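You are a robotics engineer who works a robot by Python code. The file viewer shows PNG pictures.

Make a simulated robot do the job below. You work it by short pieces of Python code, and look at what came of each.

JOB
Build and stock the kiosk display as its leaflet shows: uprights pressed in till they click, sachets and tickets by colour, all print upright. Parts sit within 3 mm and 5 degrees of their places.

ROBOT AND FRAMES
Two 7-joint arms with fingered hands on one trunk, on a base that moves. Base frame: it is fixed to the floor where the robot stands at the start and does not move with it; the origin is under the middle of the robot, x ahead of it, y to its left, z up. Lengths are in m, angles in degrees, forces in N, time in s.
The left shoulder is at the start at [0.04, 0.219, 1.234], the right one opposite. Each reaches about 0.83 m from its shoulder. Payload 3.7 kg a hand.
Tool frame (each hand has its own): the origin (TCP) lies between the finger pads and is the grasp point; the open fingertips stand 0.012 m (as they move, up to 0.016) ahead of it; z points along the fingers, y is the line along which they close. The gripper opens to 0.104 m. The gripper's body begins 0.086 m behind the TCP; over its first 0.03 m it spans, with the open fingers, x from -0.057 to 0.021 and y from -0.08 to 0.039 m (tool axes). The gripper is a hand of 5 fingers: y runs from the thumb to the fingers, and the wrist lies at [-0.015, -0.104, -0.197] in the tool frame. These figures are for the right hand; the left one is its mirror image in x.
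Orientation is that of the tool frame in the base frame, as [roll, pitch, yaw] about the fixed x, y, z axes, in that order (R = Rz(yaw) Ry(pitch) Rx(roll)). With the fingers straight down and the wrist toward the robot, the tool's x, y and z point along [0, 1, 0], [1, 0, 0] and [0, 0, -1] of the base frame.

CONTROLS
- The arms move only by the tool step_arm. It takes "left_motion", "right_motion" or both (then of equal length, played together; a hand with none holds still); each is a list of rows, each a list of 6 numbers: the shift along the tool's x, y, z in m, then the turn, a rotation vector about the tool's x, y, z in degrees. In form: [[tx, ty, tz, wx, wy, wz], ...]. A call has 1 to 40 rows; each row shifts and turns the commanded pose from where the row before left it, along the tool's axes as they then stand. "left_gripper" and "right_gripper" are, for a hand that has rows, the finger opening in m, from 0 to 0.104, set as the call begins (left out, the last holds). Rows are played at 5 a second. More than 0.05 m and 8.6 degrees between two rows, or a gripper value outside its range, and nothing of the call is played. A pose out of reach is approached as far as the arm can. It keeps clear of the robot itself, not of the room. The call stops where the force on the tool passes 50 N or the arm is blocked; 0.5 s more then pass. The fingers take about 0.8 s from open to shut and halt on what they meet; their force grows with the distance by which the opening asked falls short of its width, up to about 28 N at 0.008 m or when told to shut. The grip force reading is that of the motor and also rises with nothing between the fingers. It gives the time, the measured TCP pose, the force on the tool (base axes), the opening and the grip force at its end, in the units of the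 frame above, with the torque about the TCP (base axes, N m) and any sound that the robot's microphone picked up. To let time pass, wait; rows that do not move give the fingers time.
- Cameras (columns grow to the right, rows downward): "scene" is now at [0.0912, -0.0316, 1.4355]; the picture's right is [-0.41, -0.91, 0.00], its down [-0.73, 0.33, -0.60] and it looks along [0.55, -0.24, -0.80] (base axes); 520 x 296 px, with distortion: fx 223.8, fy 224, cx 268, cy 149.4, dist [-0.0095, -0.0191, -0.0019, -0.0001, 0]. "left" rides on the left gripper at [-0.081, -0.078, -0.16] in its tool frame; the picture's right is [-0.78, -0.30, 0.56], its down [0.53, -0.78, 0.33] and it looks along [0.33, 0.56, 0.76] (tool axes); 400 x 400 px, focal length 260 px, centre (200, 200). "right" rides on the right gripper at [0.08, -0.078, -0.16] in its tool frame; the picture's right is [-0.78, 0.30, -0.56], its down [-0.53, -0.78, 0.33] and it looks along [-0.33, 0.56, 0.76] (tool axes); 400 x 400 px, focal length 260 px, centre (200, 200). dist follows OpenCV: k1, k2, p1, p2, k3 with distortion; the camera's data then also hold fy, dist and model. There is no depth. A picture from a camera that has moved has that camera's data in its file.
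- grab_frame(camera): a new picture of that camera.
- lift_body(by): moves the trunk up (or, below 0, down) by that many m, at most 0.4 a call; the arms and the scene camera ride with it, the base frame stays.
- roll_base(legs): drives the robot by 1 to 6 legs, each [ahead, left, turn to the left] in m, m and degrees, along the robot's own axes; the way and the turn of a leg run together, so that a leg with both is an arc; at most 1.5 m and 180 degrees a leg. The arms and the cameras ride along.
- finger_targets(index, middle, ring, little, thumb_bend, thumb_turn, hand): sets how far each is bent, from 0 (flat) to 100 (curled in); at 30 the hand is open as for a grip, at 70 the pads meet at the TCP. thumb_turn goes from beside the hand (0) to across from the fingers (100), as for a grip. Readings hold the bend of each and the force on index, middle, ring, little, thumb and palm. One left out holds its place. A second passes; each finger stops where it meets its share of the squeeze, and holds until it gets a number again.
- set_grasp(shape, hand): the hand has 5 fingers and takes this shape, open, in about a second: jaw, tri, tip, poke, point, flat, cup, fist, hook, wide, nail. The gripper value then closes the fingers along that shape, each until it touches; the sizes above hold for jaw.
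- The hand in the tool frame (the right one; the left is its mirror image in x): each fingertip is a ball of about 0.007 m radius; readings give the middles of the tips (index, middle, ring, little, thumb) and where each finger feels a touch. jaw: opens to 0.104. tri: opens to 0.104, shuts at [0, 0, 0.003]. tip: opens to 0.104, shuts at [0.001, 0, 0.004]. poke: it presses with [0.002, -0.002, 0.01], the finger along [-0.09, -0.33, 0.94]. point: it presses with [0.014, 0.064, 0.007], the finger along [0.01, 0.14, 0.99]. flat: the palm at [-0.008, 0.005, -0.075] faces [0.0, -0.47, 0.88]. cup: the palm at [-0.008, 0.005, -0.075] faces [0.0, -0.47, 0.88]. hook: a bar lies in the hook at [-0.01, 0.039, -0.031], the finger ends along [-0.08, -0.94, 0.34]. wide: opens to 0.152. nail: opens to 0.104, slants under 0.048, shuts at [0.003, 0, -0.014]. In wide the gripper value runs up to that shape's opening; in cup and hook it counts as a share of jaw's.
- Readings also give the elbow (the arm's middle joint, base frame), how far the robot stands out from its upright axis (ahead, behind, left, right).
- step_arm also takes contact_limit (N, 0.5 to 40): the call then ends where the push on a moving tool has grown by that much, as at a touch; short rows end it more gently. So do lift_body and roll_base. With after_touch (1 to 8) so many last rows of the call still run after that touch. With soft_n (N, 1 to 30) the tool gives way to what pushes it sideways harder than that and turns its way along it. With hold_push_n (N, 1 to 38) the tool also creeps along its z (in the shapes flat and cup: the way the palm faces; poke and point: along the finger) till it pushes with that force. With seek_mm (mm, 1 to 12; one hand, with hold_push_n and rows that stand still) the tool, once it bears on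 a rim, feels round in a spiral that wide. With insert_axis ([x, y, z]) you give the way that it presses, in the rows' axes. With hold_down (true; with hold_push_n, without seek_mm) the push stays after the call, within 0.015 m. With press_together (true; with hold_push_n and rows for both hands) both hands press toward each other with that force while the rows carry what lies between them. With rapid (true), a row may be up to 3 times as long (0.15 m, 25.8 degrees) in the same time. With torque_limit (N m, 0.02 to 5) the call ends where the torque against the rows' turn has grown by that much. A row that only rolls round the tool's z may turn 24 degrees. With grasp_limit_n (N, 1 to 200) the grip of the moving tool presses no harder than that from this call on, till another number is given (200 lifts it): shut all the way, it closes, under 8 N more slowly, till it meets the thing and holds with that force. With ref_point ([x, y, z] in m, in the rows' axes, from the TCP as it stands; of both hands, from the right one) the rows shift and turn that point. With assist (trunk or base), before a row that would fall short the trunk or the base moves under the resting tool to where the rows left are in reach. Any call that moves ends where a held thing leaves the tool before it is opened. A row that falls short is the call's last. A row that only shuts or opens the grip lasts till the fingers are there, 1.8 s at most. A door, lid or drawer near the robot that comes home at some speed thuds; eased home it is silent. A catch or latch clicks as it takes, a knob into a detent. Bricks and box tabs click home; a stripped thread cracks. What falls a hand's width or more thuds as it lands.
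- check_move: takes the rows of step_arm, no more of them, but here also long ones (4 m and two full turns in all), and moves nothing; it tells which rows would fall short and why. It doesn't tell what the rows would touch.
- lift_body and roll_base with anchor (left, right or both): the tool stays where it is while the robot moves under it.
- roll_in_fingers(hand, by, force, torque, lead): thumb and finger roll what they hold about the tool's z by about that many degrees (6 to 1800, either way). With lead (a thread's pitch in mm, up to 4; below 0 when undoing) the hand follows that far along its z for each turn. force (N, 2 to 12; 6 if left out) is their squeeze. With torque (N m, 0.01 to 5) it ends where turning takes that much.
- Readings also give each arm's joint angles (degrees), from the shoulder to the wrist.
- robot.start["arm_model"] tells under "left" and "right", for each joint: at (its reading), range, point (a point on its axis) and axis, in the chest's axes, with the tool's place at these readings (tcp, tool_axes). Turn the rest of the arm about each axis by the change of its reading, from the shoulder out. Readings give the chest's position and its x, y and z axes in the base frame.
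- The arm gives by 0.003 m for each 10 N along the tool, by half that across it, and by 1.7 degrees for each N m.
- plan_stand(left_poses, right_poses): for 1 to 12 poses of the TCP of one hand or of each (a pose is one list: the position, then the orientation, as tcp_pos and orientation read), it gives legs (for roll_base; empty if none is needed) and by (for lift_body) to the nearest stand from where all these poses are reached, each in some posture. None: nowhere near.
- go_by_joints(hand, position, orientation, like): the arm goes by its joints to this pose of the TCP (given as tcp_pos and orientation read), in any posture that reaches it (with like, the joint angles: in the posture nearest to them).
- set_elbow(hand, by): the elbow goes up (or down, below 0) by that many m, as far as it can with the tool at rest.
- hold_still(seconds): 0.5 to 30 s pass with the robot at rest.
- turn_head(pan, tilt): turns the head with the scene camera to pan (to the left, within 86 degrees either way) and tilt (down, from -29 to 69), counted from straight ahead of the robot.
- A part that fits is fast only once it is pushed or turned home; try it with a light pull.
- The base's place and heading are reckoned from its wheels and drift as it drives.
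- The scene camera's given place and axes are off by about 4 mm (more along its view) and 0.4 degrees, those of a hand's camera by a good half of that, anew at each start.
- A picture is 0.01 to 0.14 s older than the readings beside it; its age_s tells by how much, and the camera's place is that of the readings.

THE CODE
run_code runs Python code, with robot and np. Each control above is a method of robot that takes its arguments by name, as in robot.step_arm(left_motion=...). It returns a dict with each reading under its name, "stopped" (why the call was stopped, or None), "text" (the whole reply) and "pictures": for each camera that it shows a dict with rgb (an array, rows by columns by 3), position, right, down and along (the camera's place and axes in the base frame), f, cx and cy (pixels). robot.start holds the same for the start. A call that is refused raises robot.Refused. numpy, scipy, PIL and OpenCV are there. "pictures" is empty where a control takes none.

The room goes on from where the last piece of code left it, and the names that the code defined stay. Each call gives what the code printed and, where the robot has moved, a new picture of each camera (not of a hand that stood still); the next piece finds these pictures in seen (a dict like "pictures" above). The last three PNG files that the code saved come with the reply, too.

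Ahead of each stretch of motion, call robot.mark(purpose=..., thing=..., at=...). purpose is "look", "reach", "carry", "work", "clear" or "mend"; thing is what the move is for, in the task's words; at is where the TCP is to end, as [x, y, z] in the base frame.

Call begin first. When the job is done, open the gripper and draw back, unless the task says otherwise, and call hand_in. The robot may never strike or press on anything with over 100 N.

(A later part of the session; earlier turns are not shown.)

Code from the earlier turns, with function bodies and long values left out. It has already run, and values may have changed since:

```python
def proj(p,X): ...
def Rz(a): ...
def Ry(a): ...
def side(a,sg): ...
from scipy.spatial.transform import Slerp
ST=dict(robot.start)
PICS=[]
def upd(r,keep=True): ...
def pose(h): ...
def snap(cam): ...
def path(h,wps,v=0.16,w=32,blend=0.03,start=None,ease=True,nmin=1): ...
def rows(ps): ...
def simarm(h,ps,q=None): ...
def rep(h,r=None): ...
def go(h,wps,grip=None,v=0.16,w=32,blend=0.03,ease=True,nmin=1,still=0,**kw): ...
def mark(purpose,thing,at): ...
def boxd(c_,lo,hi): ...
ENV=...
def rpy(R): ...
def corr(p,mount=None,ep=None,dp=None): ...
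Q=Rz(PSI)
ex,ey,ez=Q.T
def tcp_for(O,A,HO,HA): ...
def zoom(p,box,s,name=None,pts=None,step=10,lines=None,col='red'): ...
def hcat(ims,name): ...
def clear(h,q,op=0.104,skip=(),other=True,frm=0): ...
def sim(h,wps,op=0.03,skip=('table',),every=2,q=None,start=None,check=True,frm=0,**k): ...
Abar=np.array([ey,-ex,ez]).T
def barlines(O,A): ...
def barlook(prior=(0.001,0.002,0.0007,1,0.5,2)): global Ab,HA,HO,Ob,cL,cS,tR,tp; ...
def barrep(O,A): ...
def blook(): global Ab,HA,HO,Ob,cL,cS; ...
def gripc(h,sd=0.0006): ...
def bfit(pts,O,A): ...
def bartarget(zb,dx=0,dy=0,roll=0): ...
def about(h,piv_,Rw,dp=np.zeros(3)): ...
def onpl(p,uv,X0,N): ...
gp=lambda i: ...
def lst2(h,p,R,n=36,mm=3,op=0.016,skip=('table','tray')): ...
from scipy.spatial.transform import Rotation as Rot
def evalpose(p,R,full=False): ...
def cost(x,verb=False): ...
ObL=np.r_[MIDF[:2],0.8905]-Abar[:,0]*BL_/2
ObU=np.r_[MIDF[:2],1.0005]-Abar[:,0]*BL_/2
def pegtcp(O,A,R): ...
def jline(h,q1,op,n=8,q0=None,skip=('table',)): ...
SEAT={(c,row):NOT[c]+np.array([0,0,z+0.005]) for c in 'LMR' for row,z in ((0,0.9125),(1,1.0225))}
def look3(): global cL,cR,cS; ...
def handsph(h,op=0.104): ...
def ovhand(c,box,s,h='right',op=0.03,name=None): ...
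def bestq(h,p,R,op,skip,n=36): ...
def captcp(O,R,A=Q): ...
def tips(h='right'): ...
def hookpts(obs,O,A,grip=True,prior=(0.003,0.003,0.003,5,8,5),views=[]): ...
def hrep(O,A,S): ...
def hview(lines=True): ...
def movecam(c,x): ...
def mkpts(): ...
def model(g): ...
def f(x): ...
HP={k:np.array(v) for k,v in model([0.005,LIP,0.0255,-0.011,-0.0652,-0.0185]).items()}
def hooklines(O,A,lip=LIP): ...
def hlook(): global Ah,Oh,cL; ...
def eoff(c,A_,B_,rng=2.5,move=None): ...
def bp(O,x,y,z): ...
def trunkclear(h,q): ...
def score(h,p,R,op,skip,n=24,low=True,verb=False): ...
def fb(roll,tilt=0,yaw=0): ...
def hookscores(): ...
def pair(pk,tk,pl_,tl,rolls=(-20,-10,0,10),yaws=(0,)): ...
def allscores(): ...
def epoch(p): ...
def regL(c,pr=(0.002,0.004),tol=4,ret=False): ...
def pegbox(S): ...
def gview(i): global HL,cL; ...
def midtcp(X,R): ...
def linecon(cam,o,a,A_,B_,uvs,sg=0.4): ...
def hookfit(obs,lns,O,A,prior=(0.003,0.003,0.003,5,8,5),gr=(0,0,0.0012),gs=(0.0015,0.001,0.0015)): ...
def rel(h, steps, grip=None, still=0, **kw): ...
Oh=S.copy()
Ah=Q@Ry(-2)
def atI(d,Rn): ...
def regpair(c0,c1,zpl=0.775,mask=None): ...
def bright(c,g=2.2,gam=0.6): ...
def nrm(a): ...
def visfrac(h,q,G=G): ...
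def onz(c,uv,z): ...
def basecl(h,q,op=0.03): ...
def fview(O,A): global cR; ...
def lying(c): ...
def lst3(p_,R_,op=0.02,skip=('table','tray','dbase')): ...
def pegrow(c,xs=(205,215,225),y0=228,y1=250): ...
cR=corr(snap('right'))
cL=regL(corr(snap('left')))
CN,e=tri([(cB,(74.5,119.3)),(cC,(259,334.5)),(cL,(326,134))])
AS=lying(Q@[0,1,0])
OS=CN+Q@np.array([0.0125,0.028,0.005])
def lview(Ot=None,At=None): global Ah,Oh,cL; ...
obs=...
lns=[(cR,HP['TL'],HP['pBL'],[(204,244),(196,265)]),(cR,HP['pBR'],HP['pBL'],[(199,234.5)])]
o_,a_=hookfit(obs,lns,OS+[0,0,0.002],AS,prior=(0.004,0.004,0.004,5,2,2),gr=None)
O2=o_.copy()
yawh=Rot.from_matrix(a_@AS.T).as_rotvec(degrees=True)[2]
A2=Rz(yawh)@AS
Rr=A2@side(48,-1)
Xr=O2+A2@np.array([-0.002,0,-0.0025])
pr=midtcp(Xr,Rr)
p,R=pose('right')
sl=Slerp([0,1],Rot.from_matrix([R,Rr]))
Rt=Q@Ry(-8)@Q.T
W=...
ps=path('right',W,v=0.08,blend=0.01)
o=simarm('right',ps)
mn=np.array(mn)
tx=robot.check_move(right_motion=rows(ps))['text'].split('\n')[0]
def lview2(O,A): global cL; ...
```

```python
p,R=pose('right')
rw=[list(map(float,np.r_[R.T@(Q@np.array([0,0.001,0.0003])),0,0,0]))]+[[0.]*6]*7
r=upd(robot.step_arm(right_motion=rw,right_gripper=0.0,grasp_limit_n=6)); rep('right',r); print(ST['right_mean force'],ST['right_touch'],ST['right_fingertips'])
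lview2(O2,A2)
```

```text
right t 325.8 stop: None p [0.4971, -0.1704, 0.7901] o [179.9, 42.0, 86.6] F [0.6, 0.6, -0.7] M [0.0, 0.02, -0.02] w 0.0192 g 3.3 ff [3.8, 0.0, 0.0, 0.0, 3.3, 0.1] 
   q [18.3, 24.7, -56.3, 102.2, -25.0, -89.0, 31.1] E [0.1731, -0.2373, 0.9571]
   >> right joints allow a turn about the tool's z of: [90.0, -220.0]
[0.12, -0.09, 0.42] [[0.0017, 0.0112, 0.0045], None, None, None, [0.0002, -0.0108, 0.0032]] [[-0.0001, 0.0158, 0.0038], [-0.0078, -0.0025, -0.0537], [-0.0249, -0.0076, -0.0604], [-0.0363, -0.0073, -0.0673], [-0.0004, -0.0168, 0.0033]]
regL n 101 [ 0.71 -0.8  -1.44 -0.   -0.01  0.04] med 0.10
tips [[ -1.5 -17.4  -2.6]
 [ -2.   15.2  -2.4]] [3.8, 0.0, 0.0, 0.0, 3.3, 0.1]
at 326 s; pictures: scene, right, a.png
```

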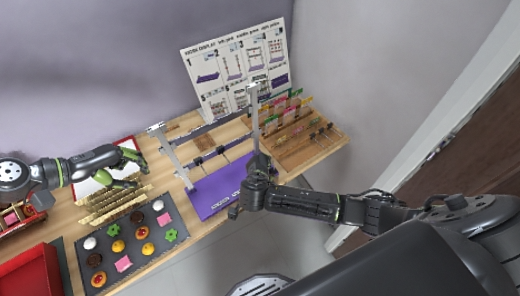

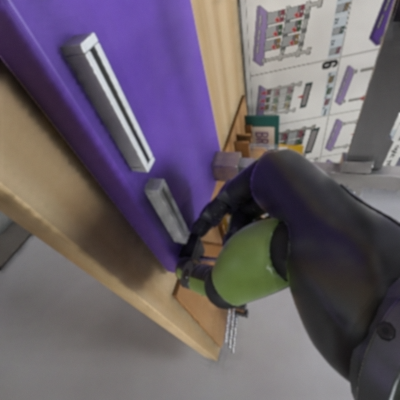

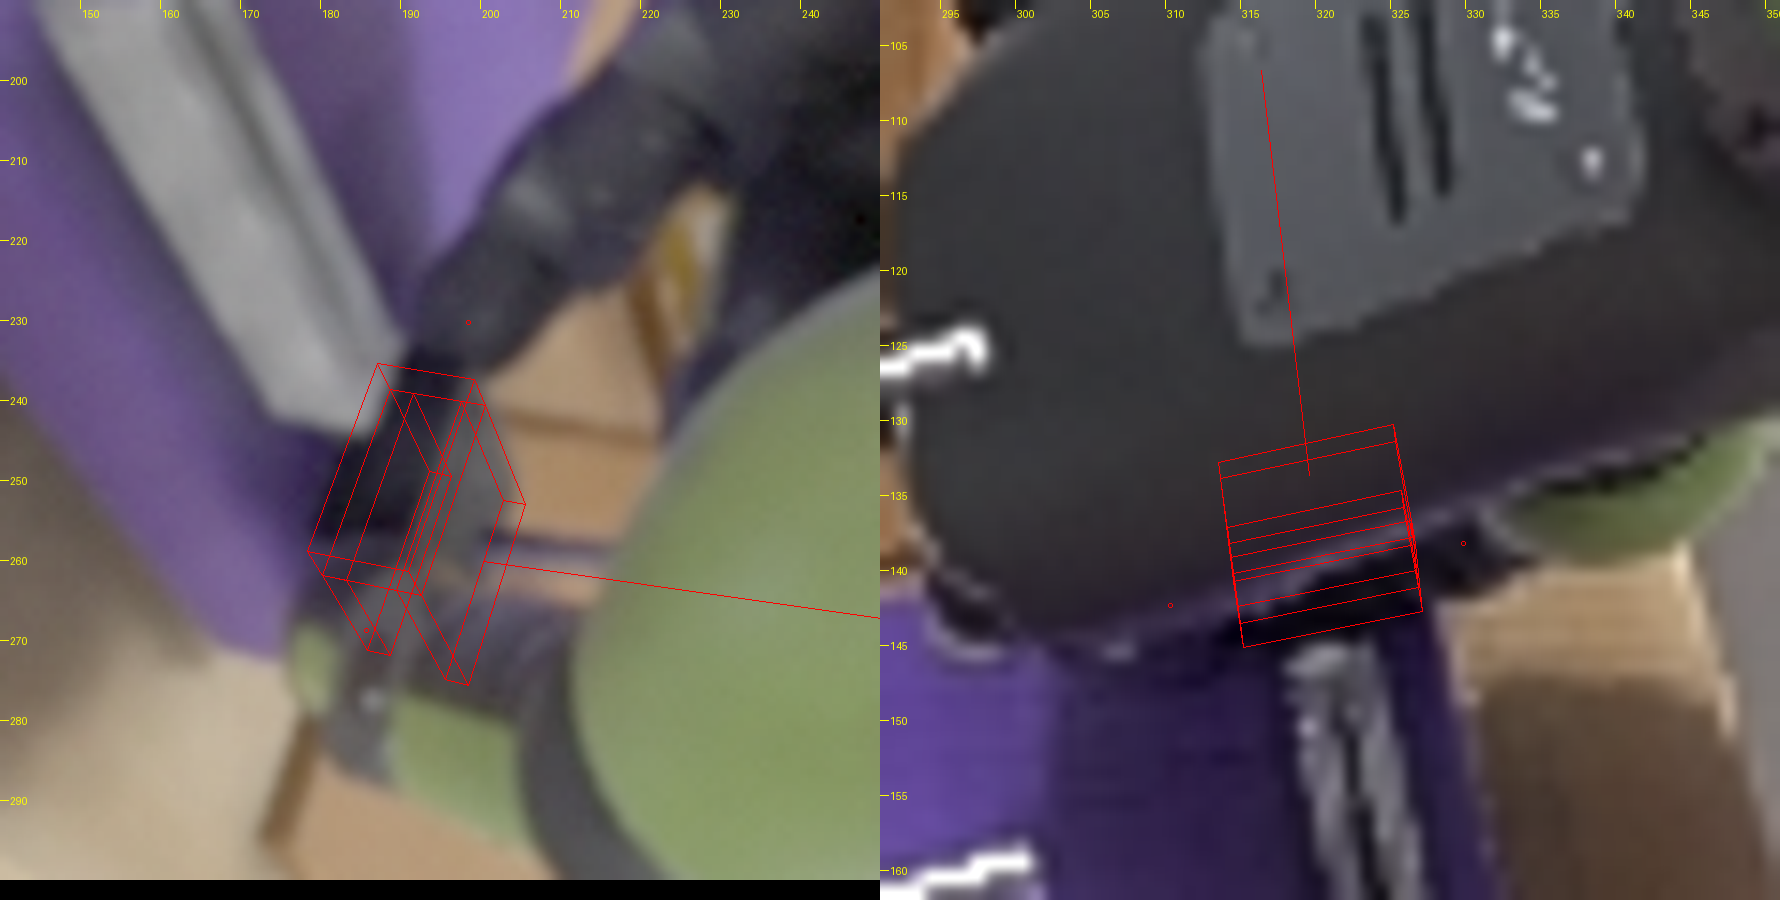

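```python
p,R=pose('right'); cA=cR
HO=R.T@(O2+A2@np.array([0,-0.001,0])-p); HA=R.T@A2
S=SEAT[('R',0)]
pM,RM=tcp_for(S+Q@np.array([-0.014,0,0.0205]),Q@Ry(0.5),HO,HA)
mark('carry','hook 3 to the lower right notch',pM)
r=rel('right',[[0,0,8]],v=0.02,grip=0.0,grasp_limit_n=9,still=2); cB=corr(snap('right')); print(ST['right_touch'])
r=upd(robot.hold_still(seconds=2)); cR=corr(snap('right')); print(ST['right_finger forces'])
hcat([zoom(bright(c_,1.8),(165,215,230,290),9) for c_ in (cA,cB,cR)],'a.png')
for n in ('lie','liepeg','hook1','hook2'): ENV.pop(n,None)
p,R=pose('right'); sl=Slerp([0,1],Rot.from_matrix([R,RM]))
W=[(p+Q@np.array([0,-0.003,0.02]),R),(np.array([0.492,-0.175,0.87]),sl(0.5).as_matrix()),(pM+Q@np.array([-0.055,-0.012,-0.005]),sl(0.95).as_matrix()),(pM,RM)]
q,_=sim('right',W,op=0.02,skip=('table','dbase','holders','barL'),v=0.08,w=30)
```

```text
right t 327.3 stop: None p [0.4977, -0.1698, 0.7984] o [179.9, 42.0, 86.6] F [-0.7, -0.9, 0.7] M [-0.01, 0.02, 0.01] w 0.0176 g 4.3 ff [3.4, 0.0, 0.1, 0.0, 3.4, 0.0] 
   q [18.5, 24.8, -55.9, 103.5, -24.6, -90.0, 30.2] E [0.1758, -0.2384, 0.9581]
   >> right joints allow a turn about the tool's z of: [90.0, -230.0]
[[0.0004, 0.0107, 0.0039], None, None, None, [0.0005, -0.0113, 0.003]]
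[3.5, 0.0, 0.0, 0.1, 3.5, 0.1]
27 rows: every row is in reach
   [ 0.498 -0.17   0.798] [ 19  24 -56 103 -24 -90  30] e0.000 E [ 0.18 -0.23  0.96] (0.037, 'pegM0:16')
   [ 0.498 -0.172  0.81 ] [ 19  25 -55 105 -24 -91  29] e0.000 E [ 0.18 -0.24  0.96] (0.035, 'pegM0:16')
   [ 0.497 -0.173  0.825] [ 18  25 -52 108 -24 -92  34] e0.000 E [ 0.17 -0.24  0.96] (0.039, 'upR:1')
   [ 0.496 -0.174  0.835] [ 15  25 -48 111 -26 -92  42] e0.000 E [ 0.16 -0.24  0.96] (0.041, 'upR:2')
   [ 0.495 -0.174  0.846] [ 12  25 -45 114 -27 -92  50] e0.000 E [ 0.15 -0.23  0.95] (0.046, 'upR:2')
   [ 0.494 -0.174  0.856] [ 10  24 -41 117 -29 -92  58] e0.000 E [ 0.14 -0.23  0.95] (0.052, 'upR:1')
   [ 0.493 -0.174  0.866] [  7  23 -38 119 -31 -91  66] e0.000 E [ 0.13 -0.22  0.94] (0.058, 'upR:1')
   [ 0.495 -0.17   0.878] [  5  20 -35 121 -33 -91  74] e0.000 E [ 0.12 -0.2   0.94] (0.062, 'upR:1')
   [ 0.5   -0.163  0.891] [  4  16 -33 122 -36 -91  82] e0.000 E [ 0.12 -0.18  0.93] (0.061, 'upR:0')
   [ 0.506 -0.156  0.905] [  3  13 -31 123 -39 -91  90] e0.000 E [ 0.12 -0.16  0.92] (0.058, 'upR:0')
   [ 0.511 -0.149  0.918] [  2   8 -30 123 -42 -91  98] e0.000 E [ 0.12 -0.14  0.92] (0.055, 'upR:0')
   [ 0.521 -0.142  0.93 ] [  2   4 -29 122 -45 -90 105] e0.000 E [ 0.13 -0.12  0.92] (0.047, 'upR:0')
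   [ 0.546 -0.136  0.935] [  5   1 -29 118 -46 -89 109] e0.000 E [ 0.15 -0.1   0.92] (0.024, 'upR:0')
   [ 0.569 -0.132  0.937] [  9  -1 -28 113 -46 -88 111] e0.000 E [ 0.17 -0.09  0.92] (0.009, 'upR:0')
   [ 0.572 -0.131  0.937] [  9  -2 -28 113 -46 -88 112] e0.000 E [ 0.17 -0.09  0.92] (0.008, 'upR:0')
at 329 s; pictures: scene, right, a.png
```

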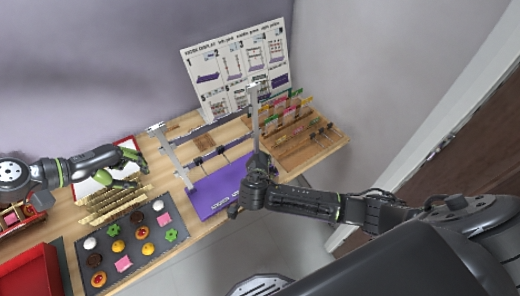

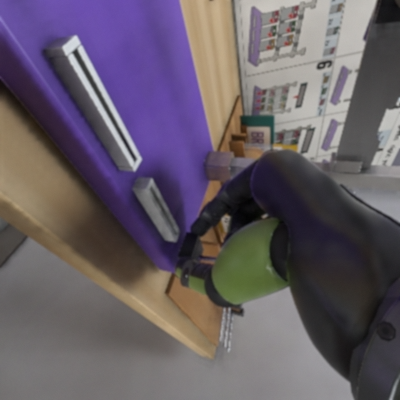

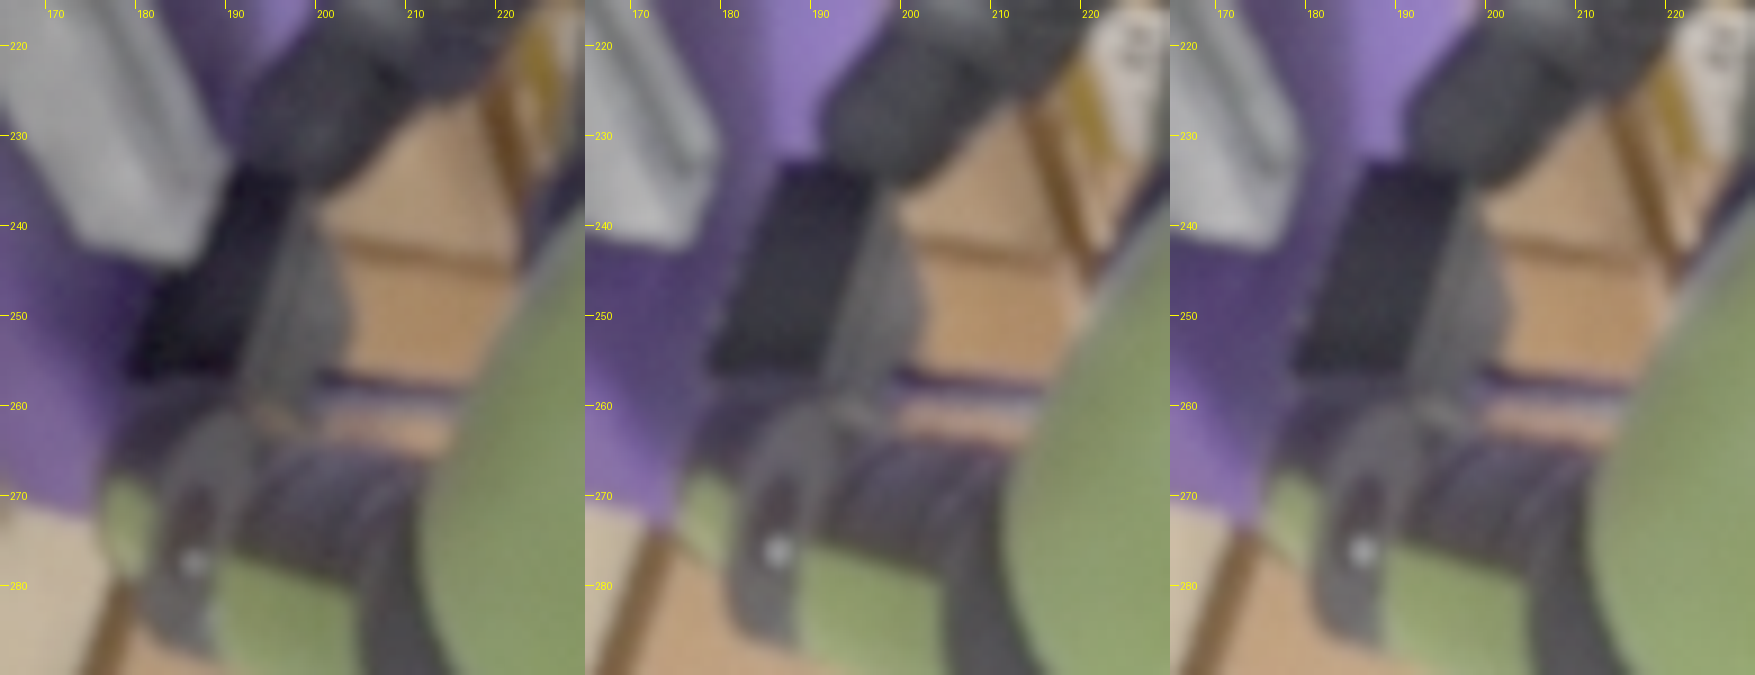

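```python
r=go('right',W,v=0.08,w=30)
hlook()
```

```text
right t 335.0 stop: None p [0.57, -0.131, 0.9374] o [-179.9, -47.5, -2.0] F [0.6, 0.0, -0.2] M [0.03, 0.0, -0.01] w 0.02 g 3.8 ff [3.8, 0.0, 0.0, 0.1, 3.8, 0.0] 
   q [11.9, 4.4, -33.4, 113.7, -41.8, -93.5, 116.5] E [0.1768, -0.1278, 0.9249]
   >> right joints allow a turn about the tool's z of: [30.0, -360.0]
regL n 103 [ 0.64 -0.88 -1.48  0.02 -0.03  0.07] med 0.14
cap rel [-15.6   0.1  20.6] bottom rel [-15.8   0.1  -4.4] roll,pitch,yaw [-0.1  0.5  0.3]
[-0.0005, 0.0156, 0.0039] [0.0015, -0.0165, 0.0029] [3.8, 0.0, 0.0, 0.1, 3.8, 0.0]
at 335 s; pictures: scene, right, a.png, b.png
```

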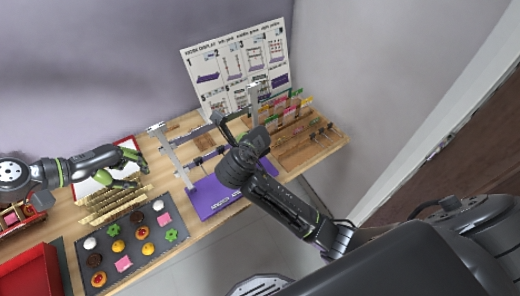

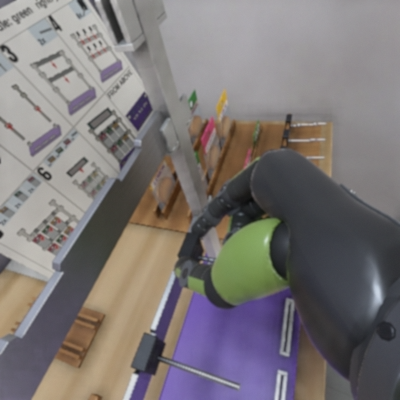

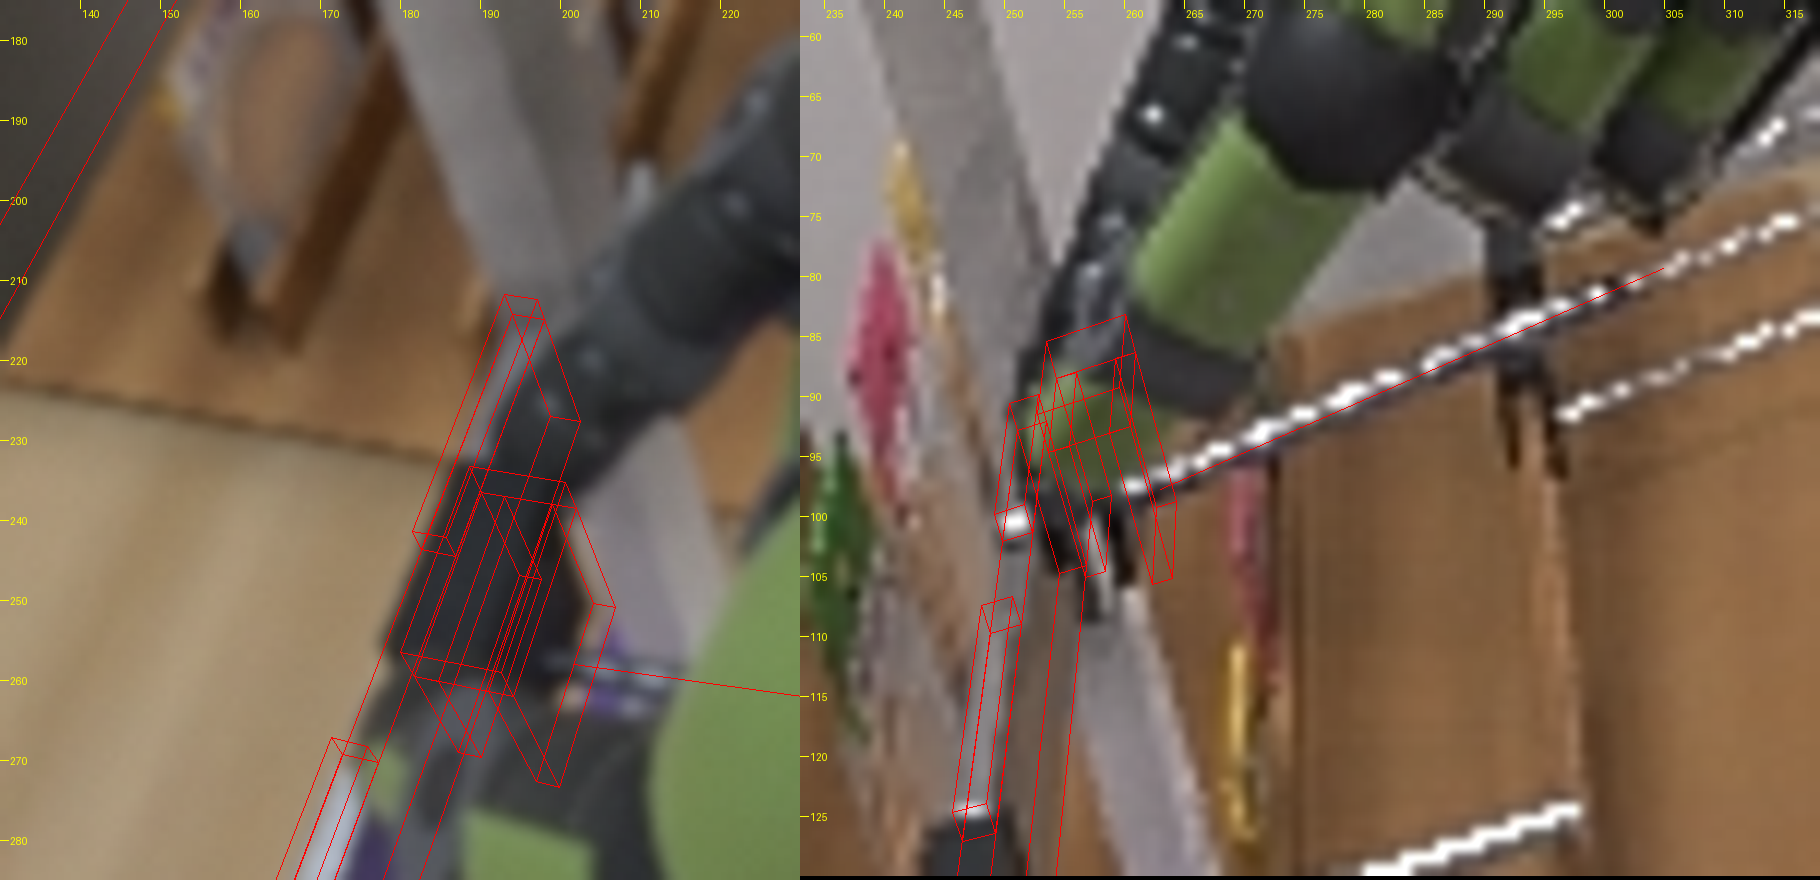

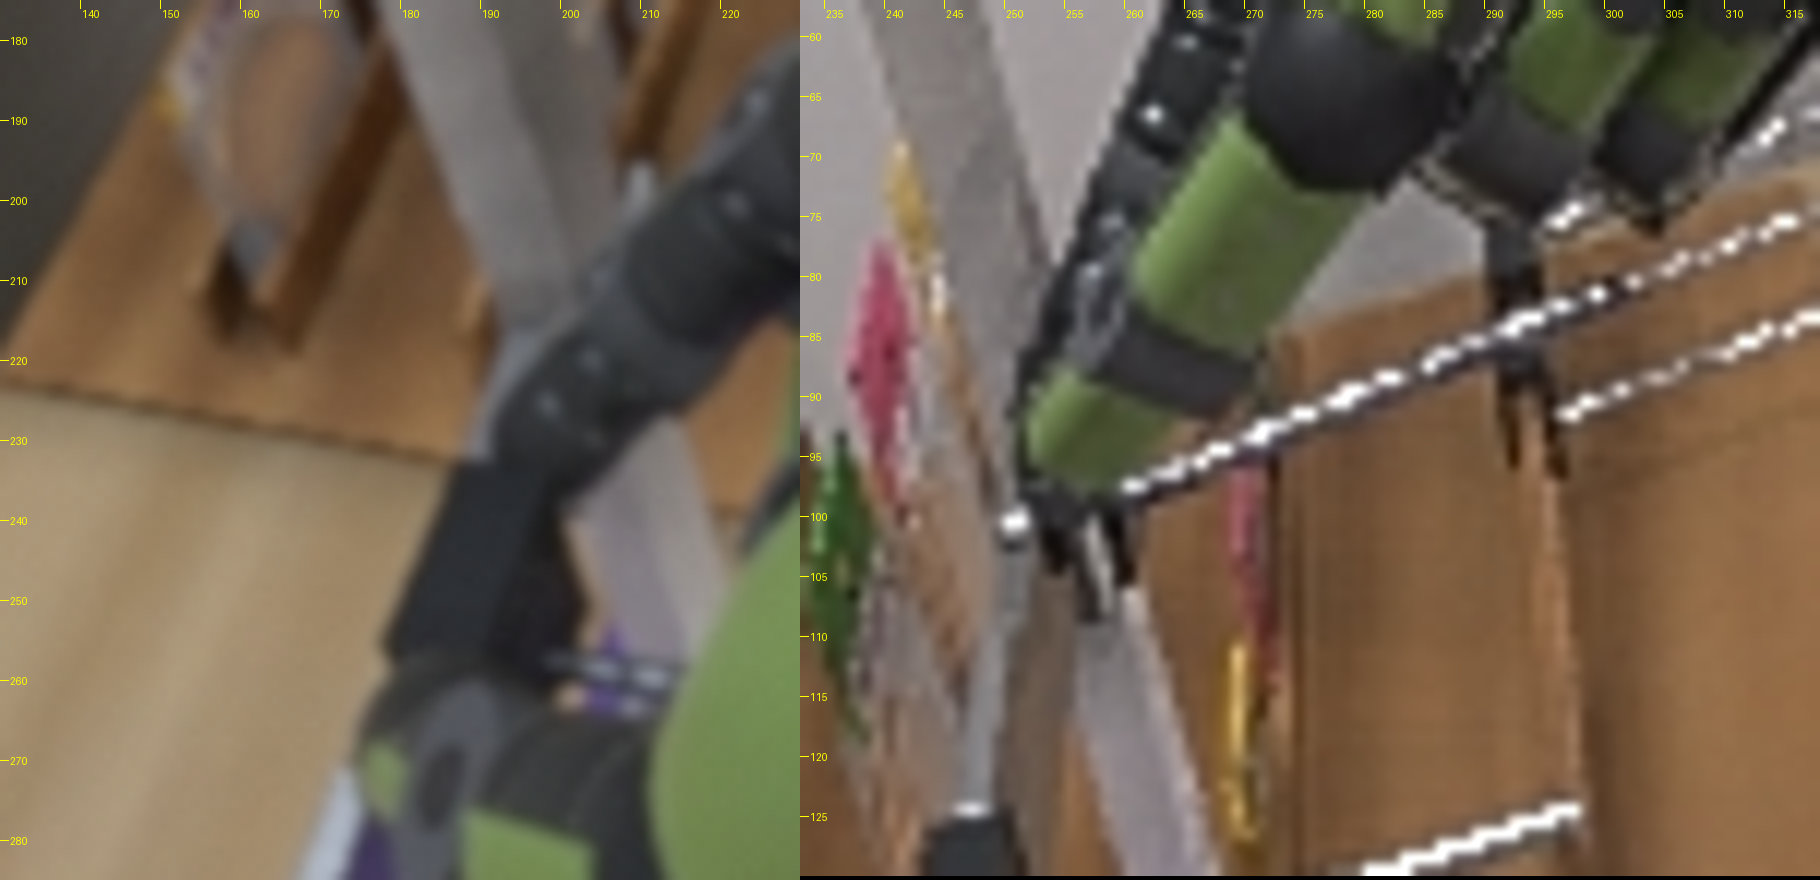

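```python
p,R=pose('right')
obs=[(cL,{'pBL':(261,105.7),'lBL':(253.8,104.8)}),(cR,{'pBR':(203.4,251),'TRb':(186.8,232.4),'TLb':(177.6,256)})]
lns=[(cL,HP['root'],HP['tip'],[(261,98.0),(280,90.3),(295,83.8)]),(cR,HP['root'],HP['tip'],[(202,257.8),(213,259.3)]),(cR,HP['TR'],HP['TL'],[(197,240),(192,255)])]
o_,a_=hookfit(obs,lns,Oh,Ah,gr=(-0.0025,0,-0.0025)); hrep(o_,a_,S)
Oh,Ah=o_,a_
hcat(hview(),'a.png')
```

```text
fit mm [1.4 0.1 1.1] deg [ 1.2  -2.57  1.27] sd [0.3 0.4 0.5] [1.27 0.78 1.04] rms 0.88 n 26
[ 2.7 -1.   2.7  0.2  0.2 -0.7 -0.9  0.2  0.7 -0.8 -0.  -0.1 -1.1 -0.3 -0.4 -0.5 -0.4 -0.2 -0.3 -0.2]
cap rel [-14.3   0.3  21.7] bottom rel [-13.4   0.8  -3.3] roll,pitch,yaw [ 1.1 -2.1  1.6]
at 335 s; pictures: a.png
```

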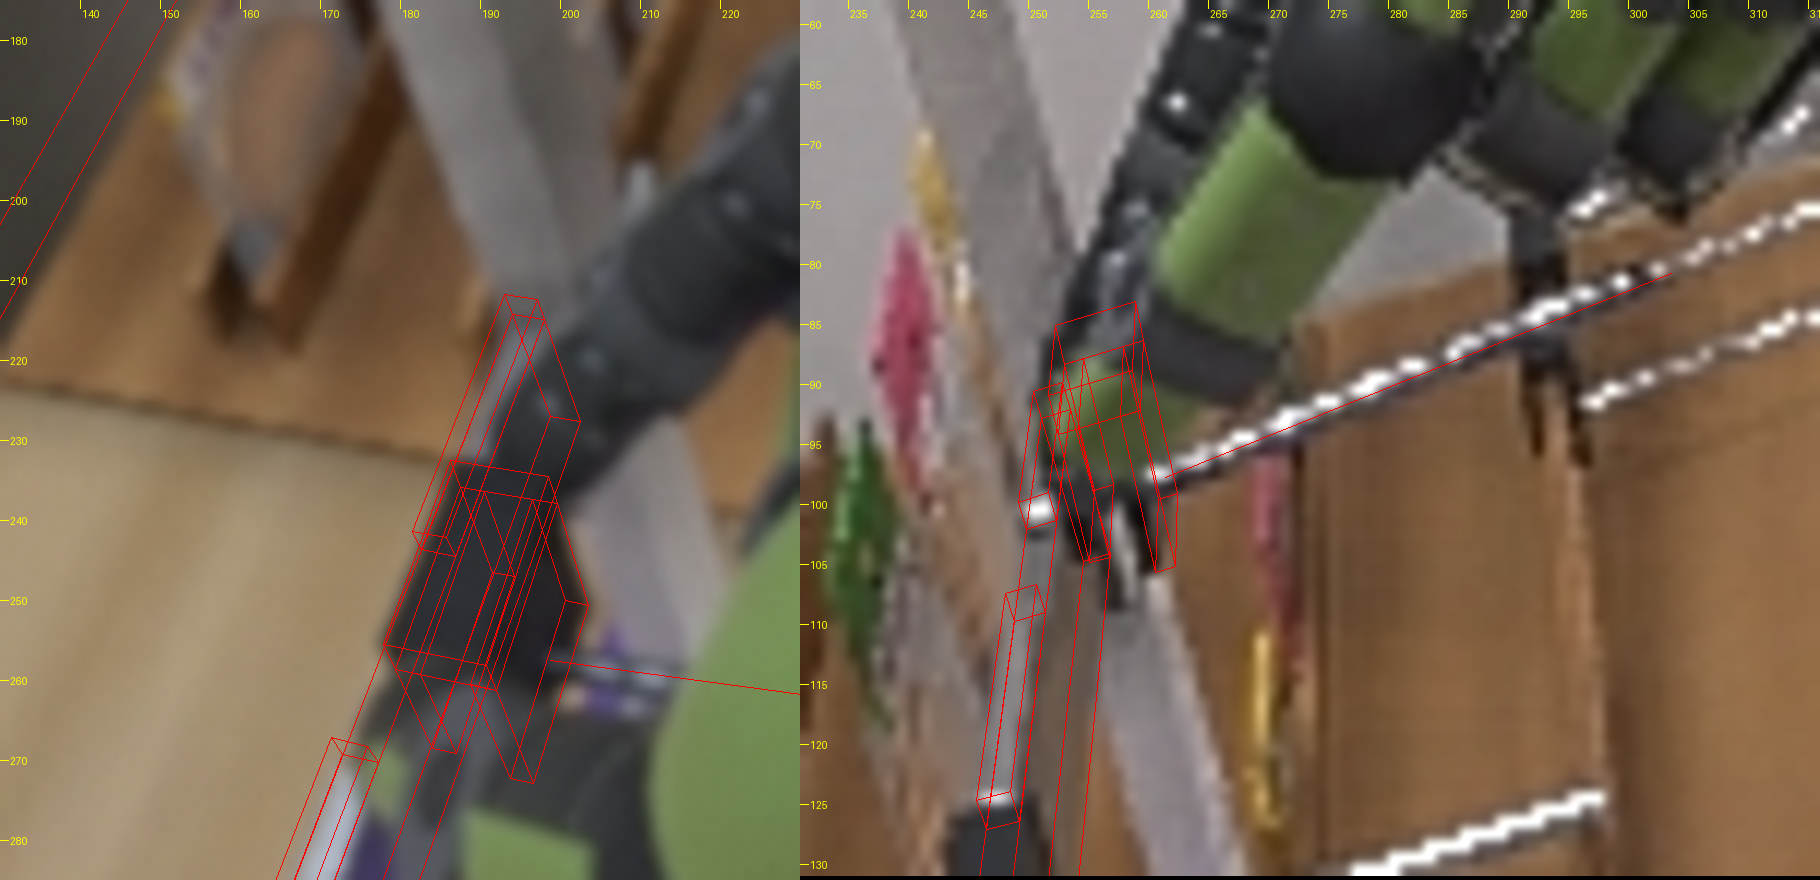

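```python
Oh=Oh+0.0019*ex; p,R=pose('right'); HO=R.T@(Oh-p); HA=R.T@Ah
piv=Oh+Ah@np.array([0,0,-0.023])
mark('carry','hook 3 over the lower right notch',p+Q@np.array([0.011,0,-0.002]))
r=rel('right',[[3,-0.6,-1.6,-0.8,1.5,-1.3],[10.8,-0.6,-2.2,-0.8,1.5,-1.3]],piv=piv,v=0.02,contact_limit=4)
hlook()
```

```text
right t 336.5 stop: None p [0.5825, -0.1338, 0.935] o [179.1, -46.0, -2.8] F [0.1, 0.1, -1.4] M [-0.02, 0.01, 0.0] w 0.0171 g 4.0 ff [3.7, 0.0, 0.0, 0.1, 3.7, 0.0] 
   q [14.4, 2.6, -32.9, 110.0, -42.5, -94.7, 116.0] E [0.1912, -0.1237, 0.9314]
   >> right joints allow a turn about the tool's z of: [20.0, -200.0]
regL n 103 [ 0.72 -0.77 -1.51 -0.   -0.02  0.05] med 0.12
cap rel [ 0.3 -2.3 19.1] bottom rel [ 0.5 -2.1 -5.9] roll,pitch,yaw [ 0.5 -0.6  0.1]
[-0.0005, 0.0156, 0.0039] [-0.0001, -0.0171, 0.0026] [3.7, 0.0, 0.0, 0.1, 3.7, 0.0]
at 337 s; pictures: scene, right, a.png, b.png
```

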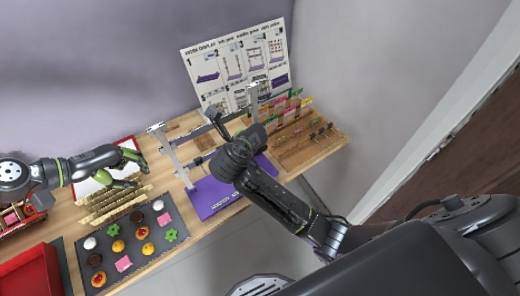

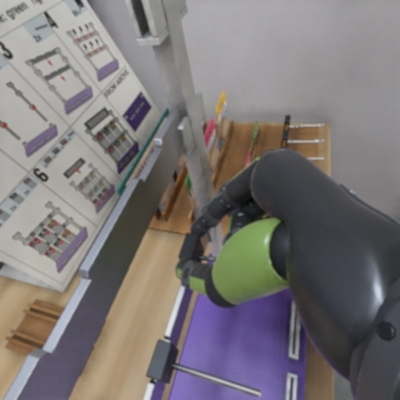

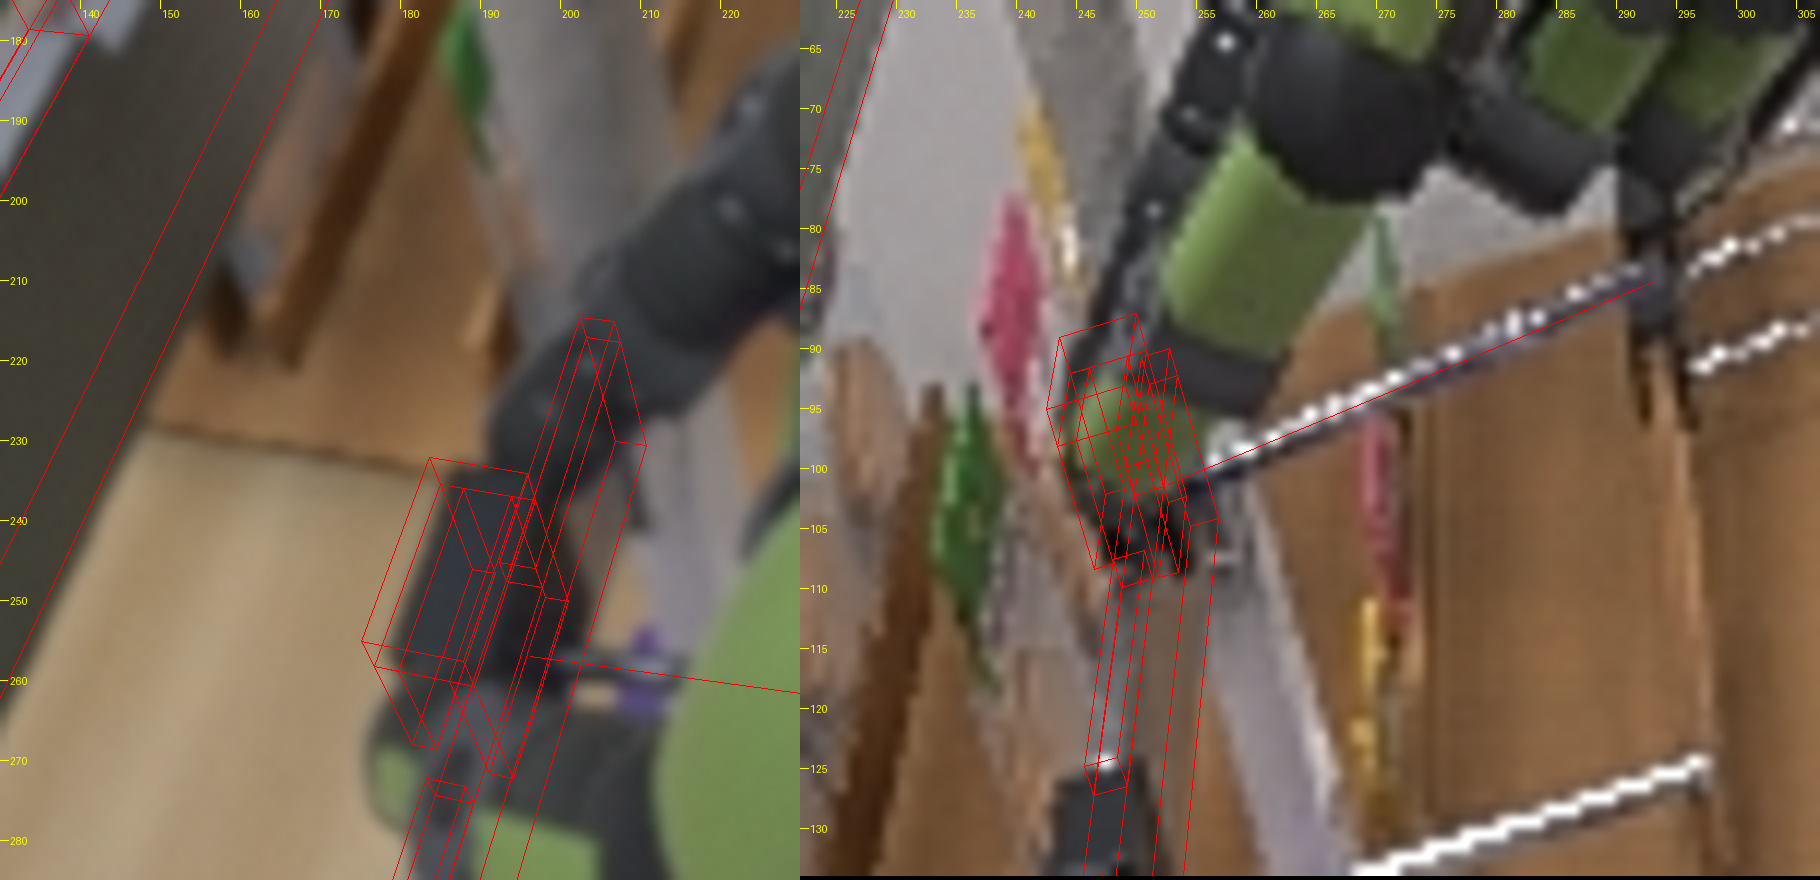

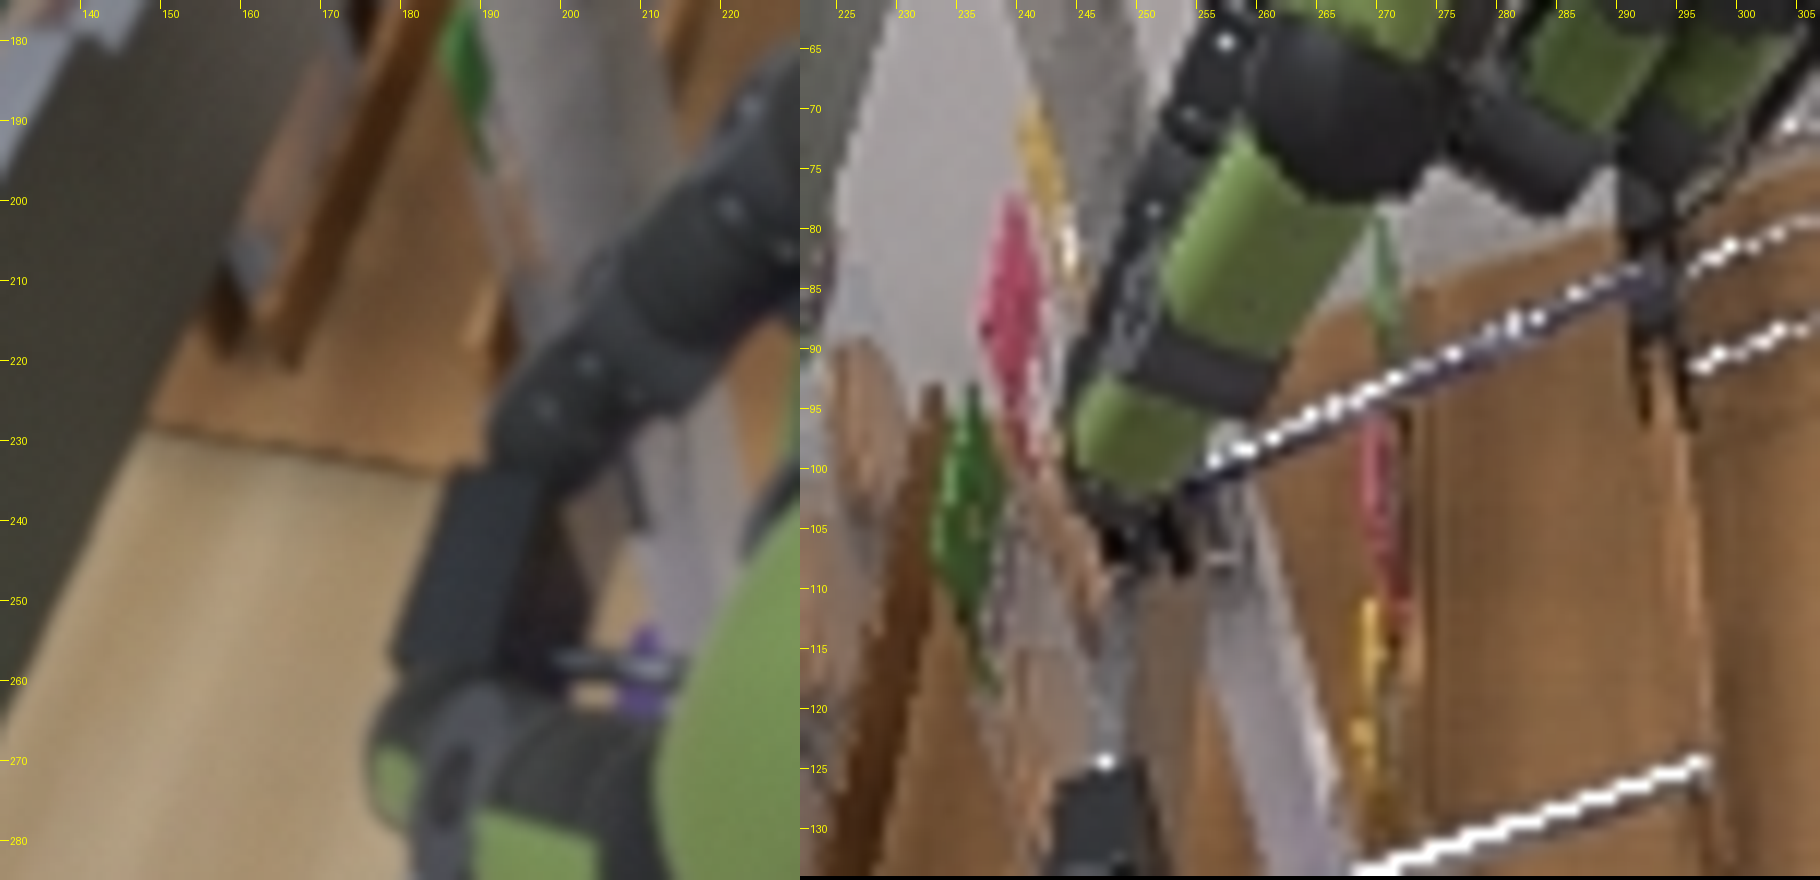

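```python
cP=corr([p_ for p_ in PICS if p_['cam']=='right' and abs(p_['t']-335.0)<0.05][-1])
L=hooklines(SEAT[('M',0)],Q@Ry(-2))+barlines(ObL,Abar)+barlines(ObU,Abar)
hcat([zoom(c_,(120,262,215,400),7,lines=L) for c_ in (cP,cR)]+[zoom(cR,(60,120,180,290),5,lines=L)],'a.png')
```

```text
at 337 s; pictures: a.png
```

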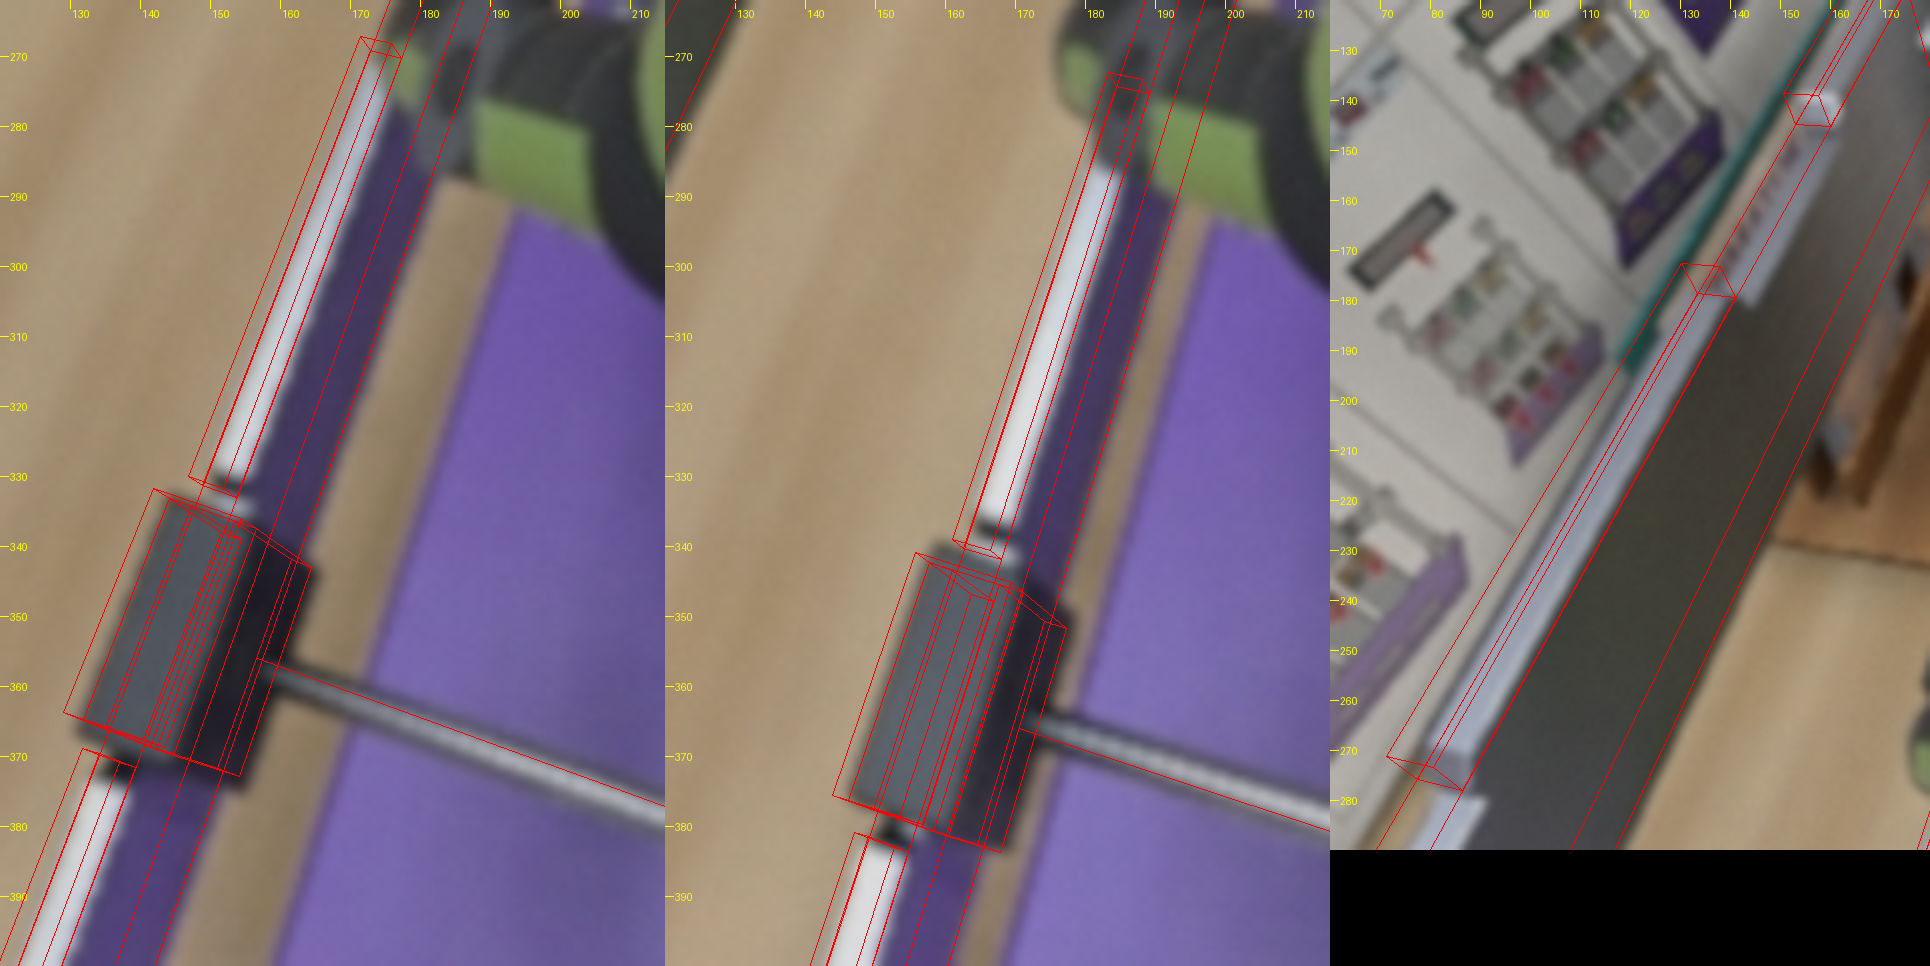

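```python
mark('carry','hook 3 down into the lower right notch',pose('right')[0]-[0,0,0.01])
r=rel('right',[[0.9,0.9,0],[0.9,0.9,-5.5]],v=0.01,blend=0.0005,contact_limit=3)
hlook()
```

```text
right t 338.0 stop: None p [0.5843, -0.1301, 0.9302] o [179.2, -45.9, -2.9] F [-0.1, -0.1, -0.8] M [-0.03, -0.01, -0.01] w 0.0183 g 4.3 ff [3.8, 0.1, 0.0, 0.0, 3.8, 0.1] 
   q [14.1, 2.3, -33.1, 108.8, -42.8, -93.9, 116.9] E [0.197, -0.122, 0.9294]
   >> right joints allow a turn about the tool's z of: [20.0, -200.0]
regL n 103 [ 0.74 -0.83 -1.52 -0.01 -0.01  0.04] med 0.12
cap rel [ 1.9  1.5 14.3] bottom rel [  2.1   1.7 -10.7] roll,pitch,yaw [ 0.5 -0.5  0.1]
[-0.0005, 0.0156, 0.0039] [0.001, -0.017, 0.0024] [3.8, 0.1, 0.0, 0.0, 3.8, 0.1]
at 338 s; pictures: scene, right, a.png, b.png
```

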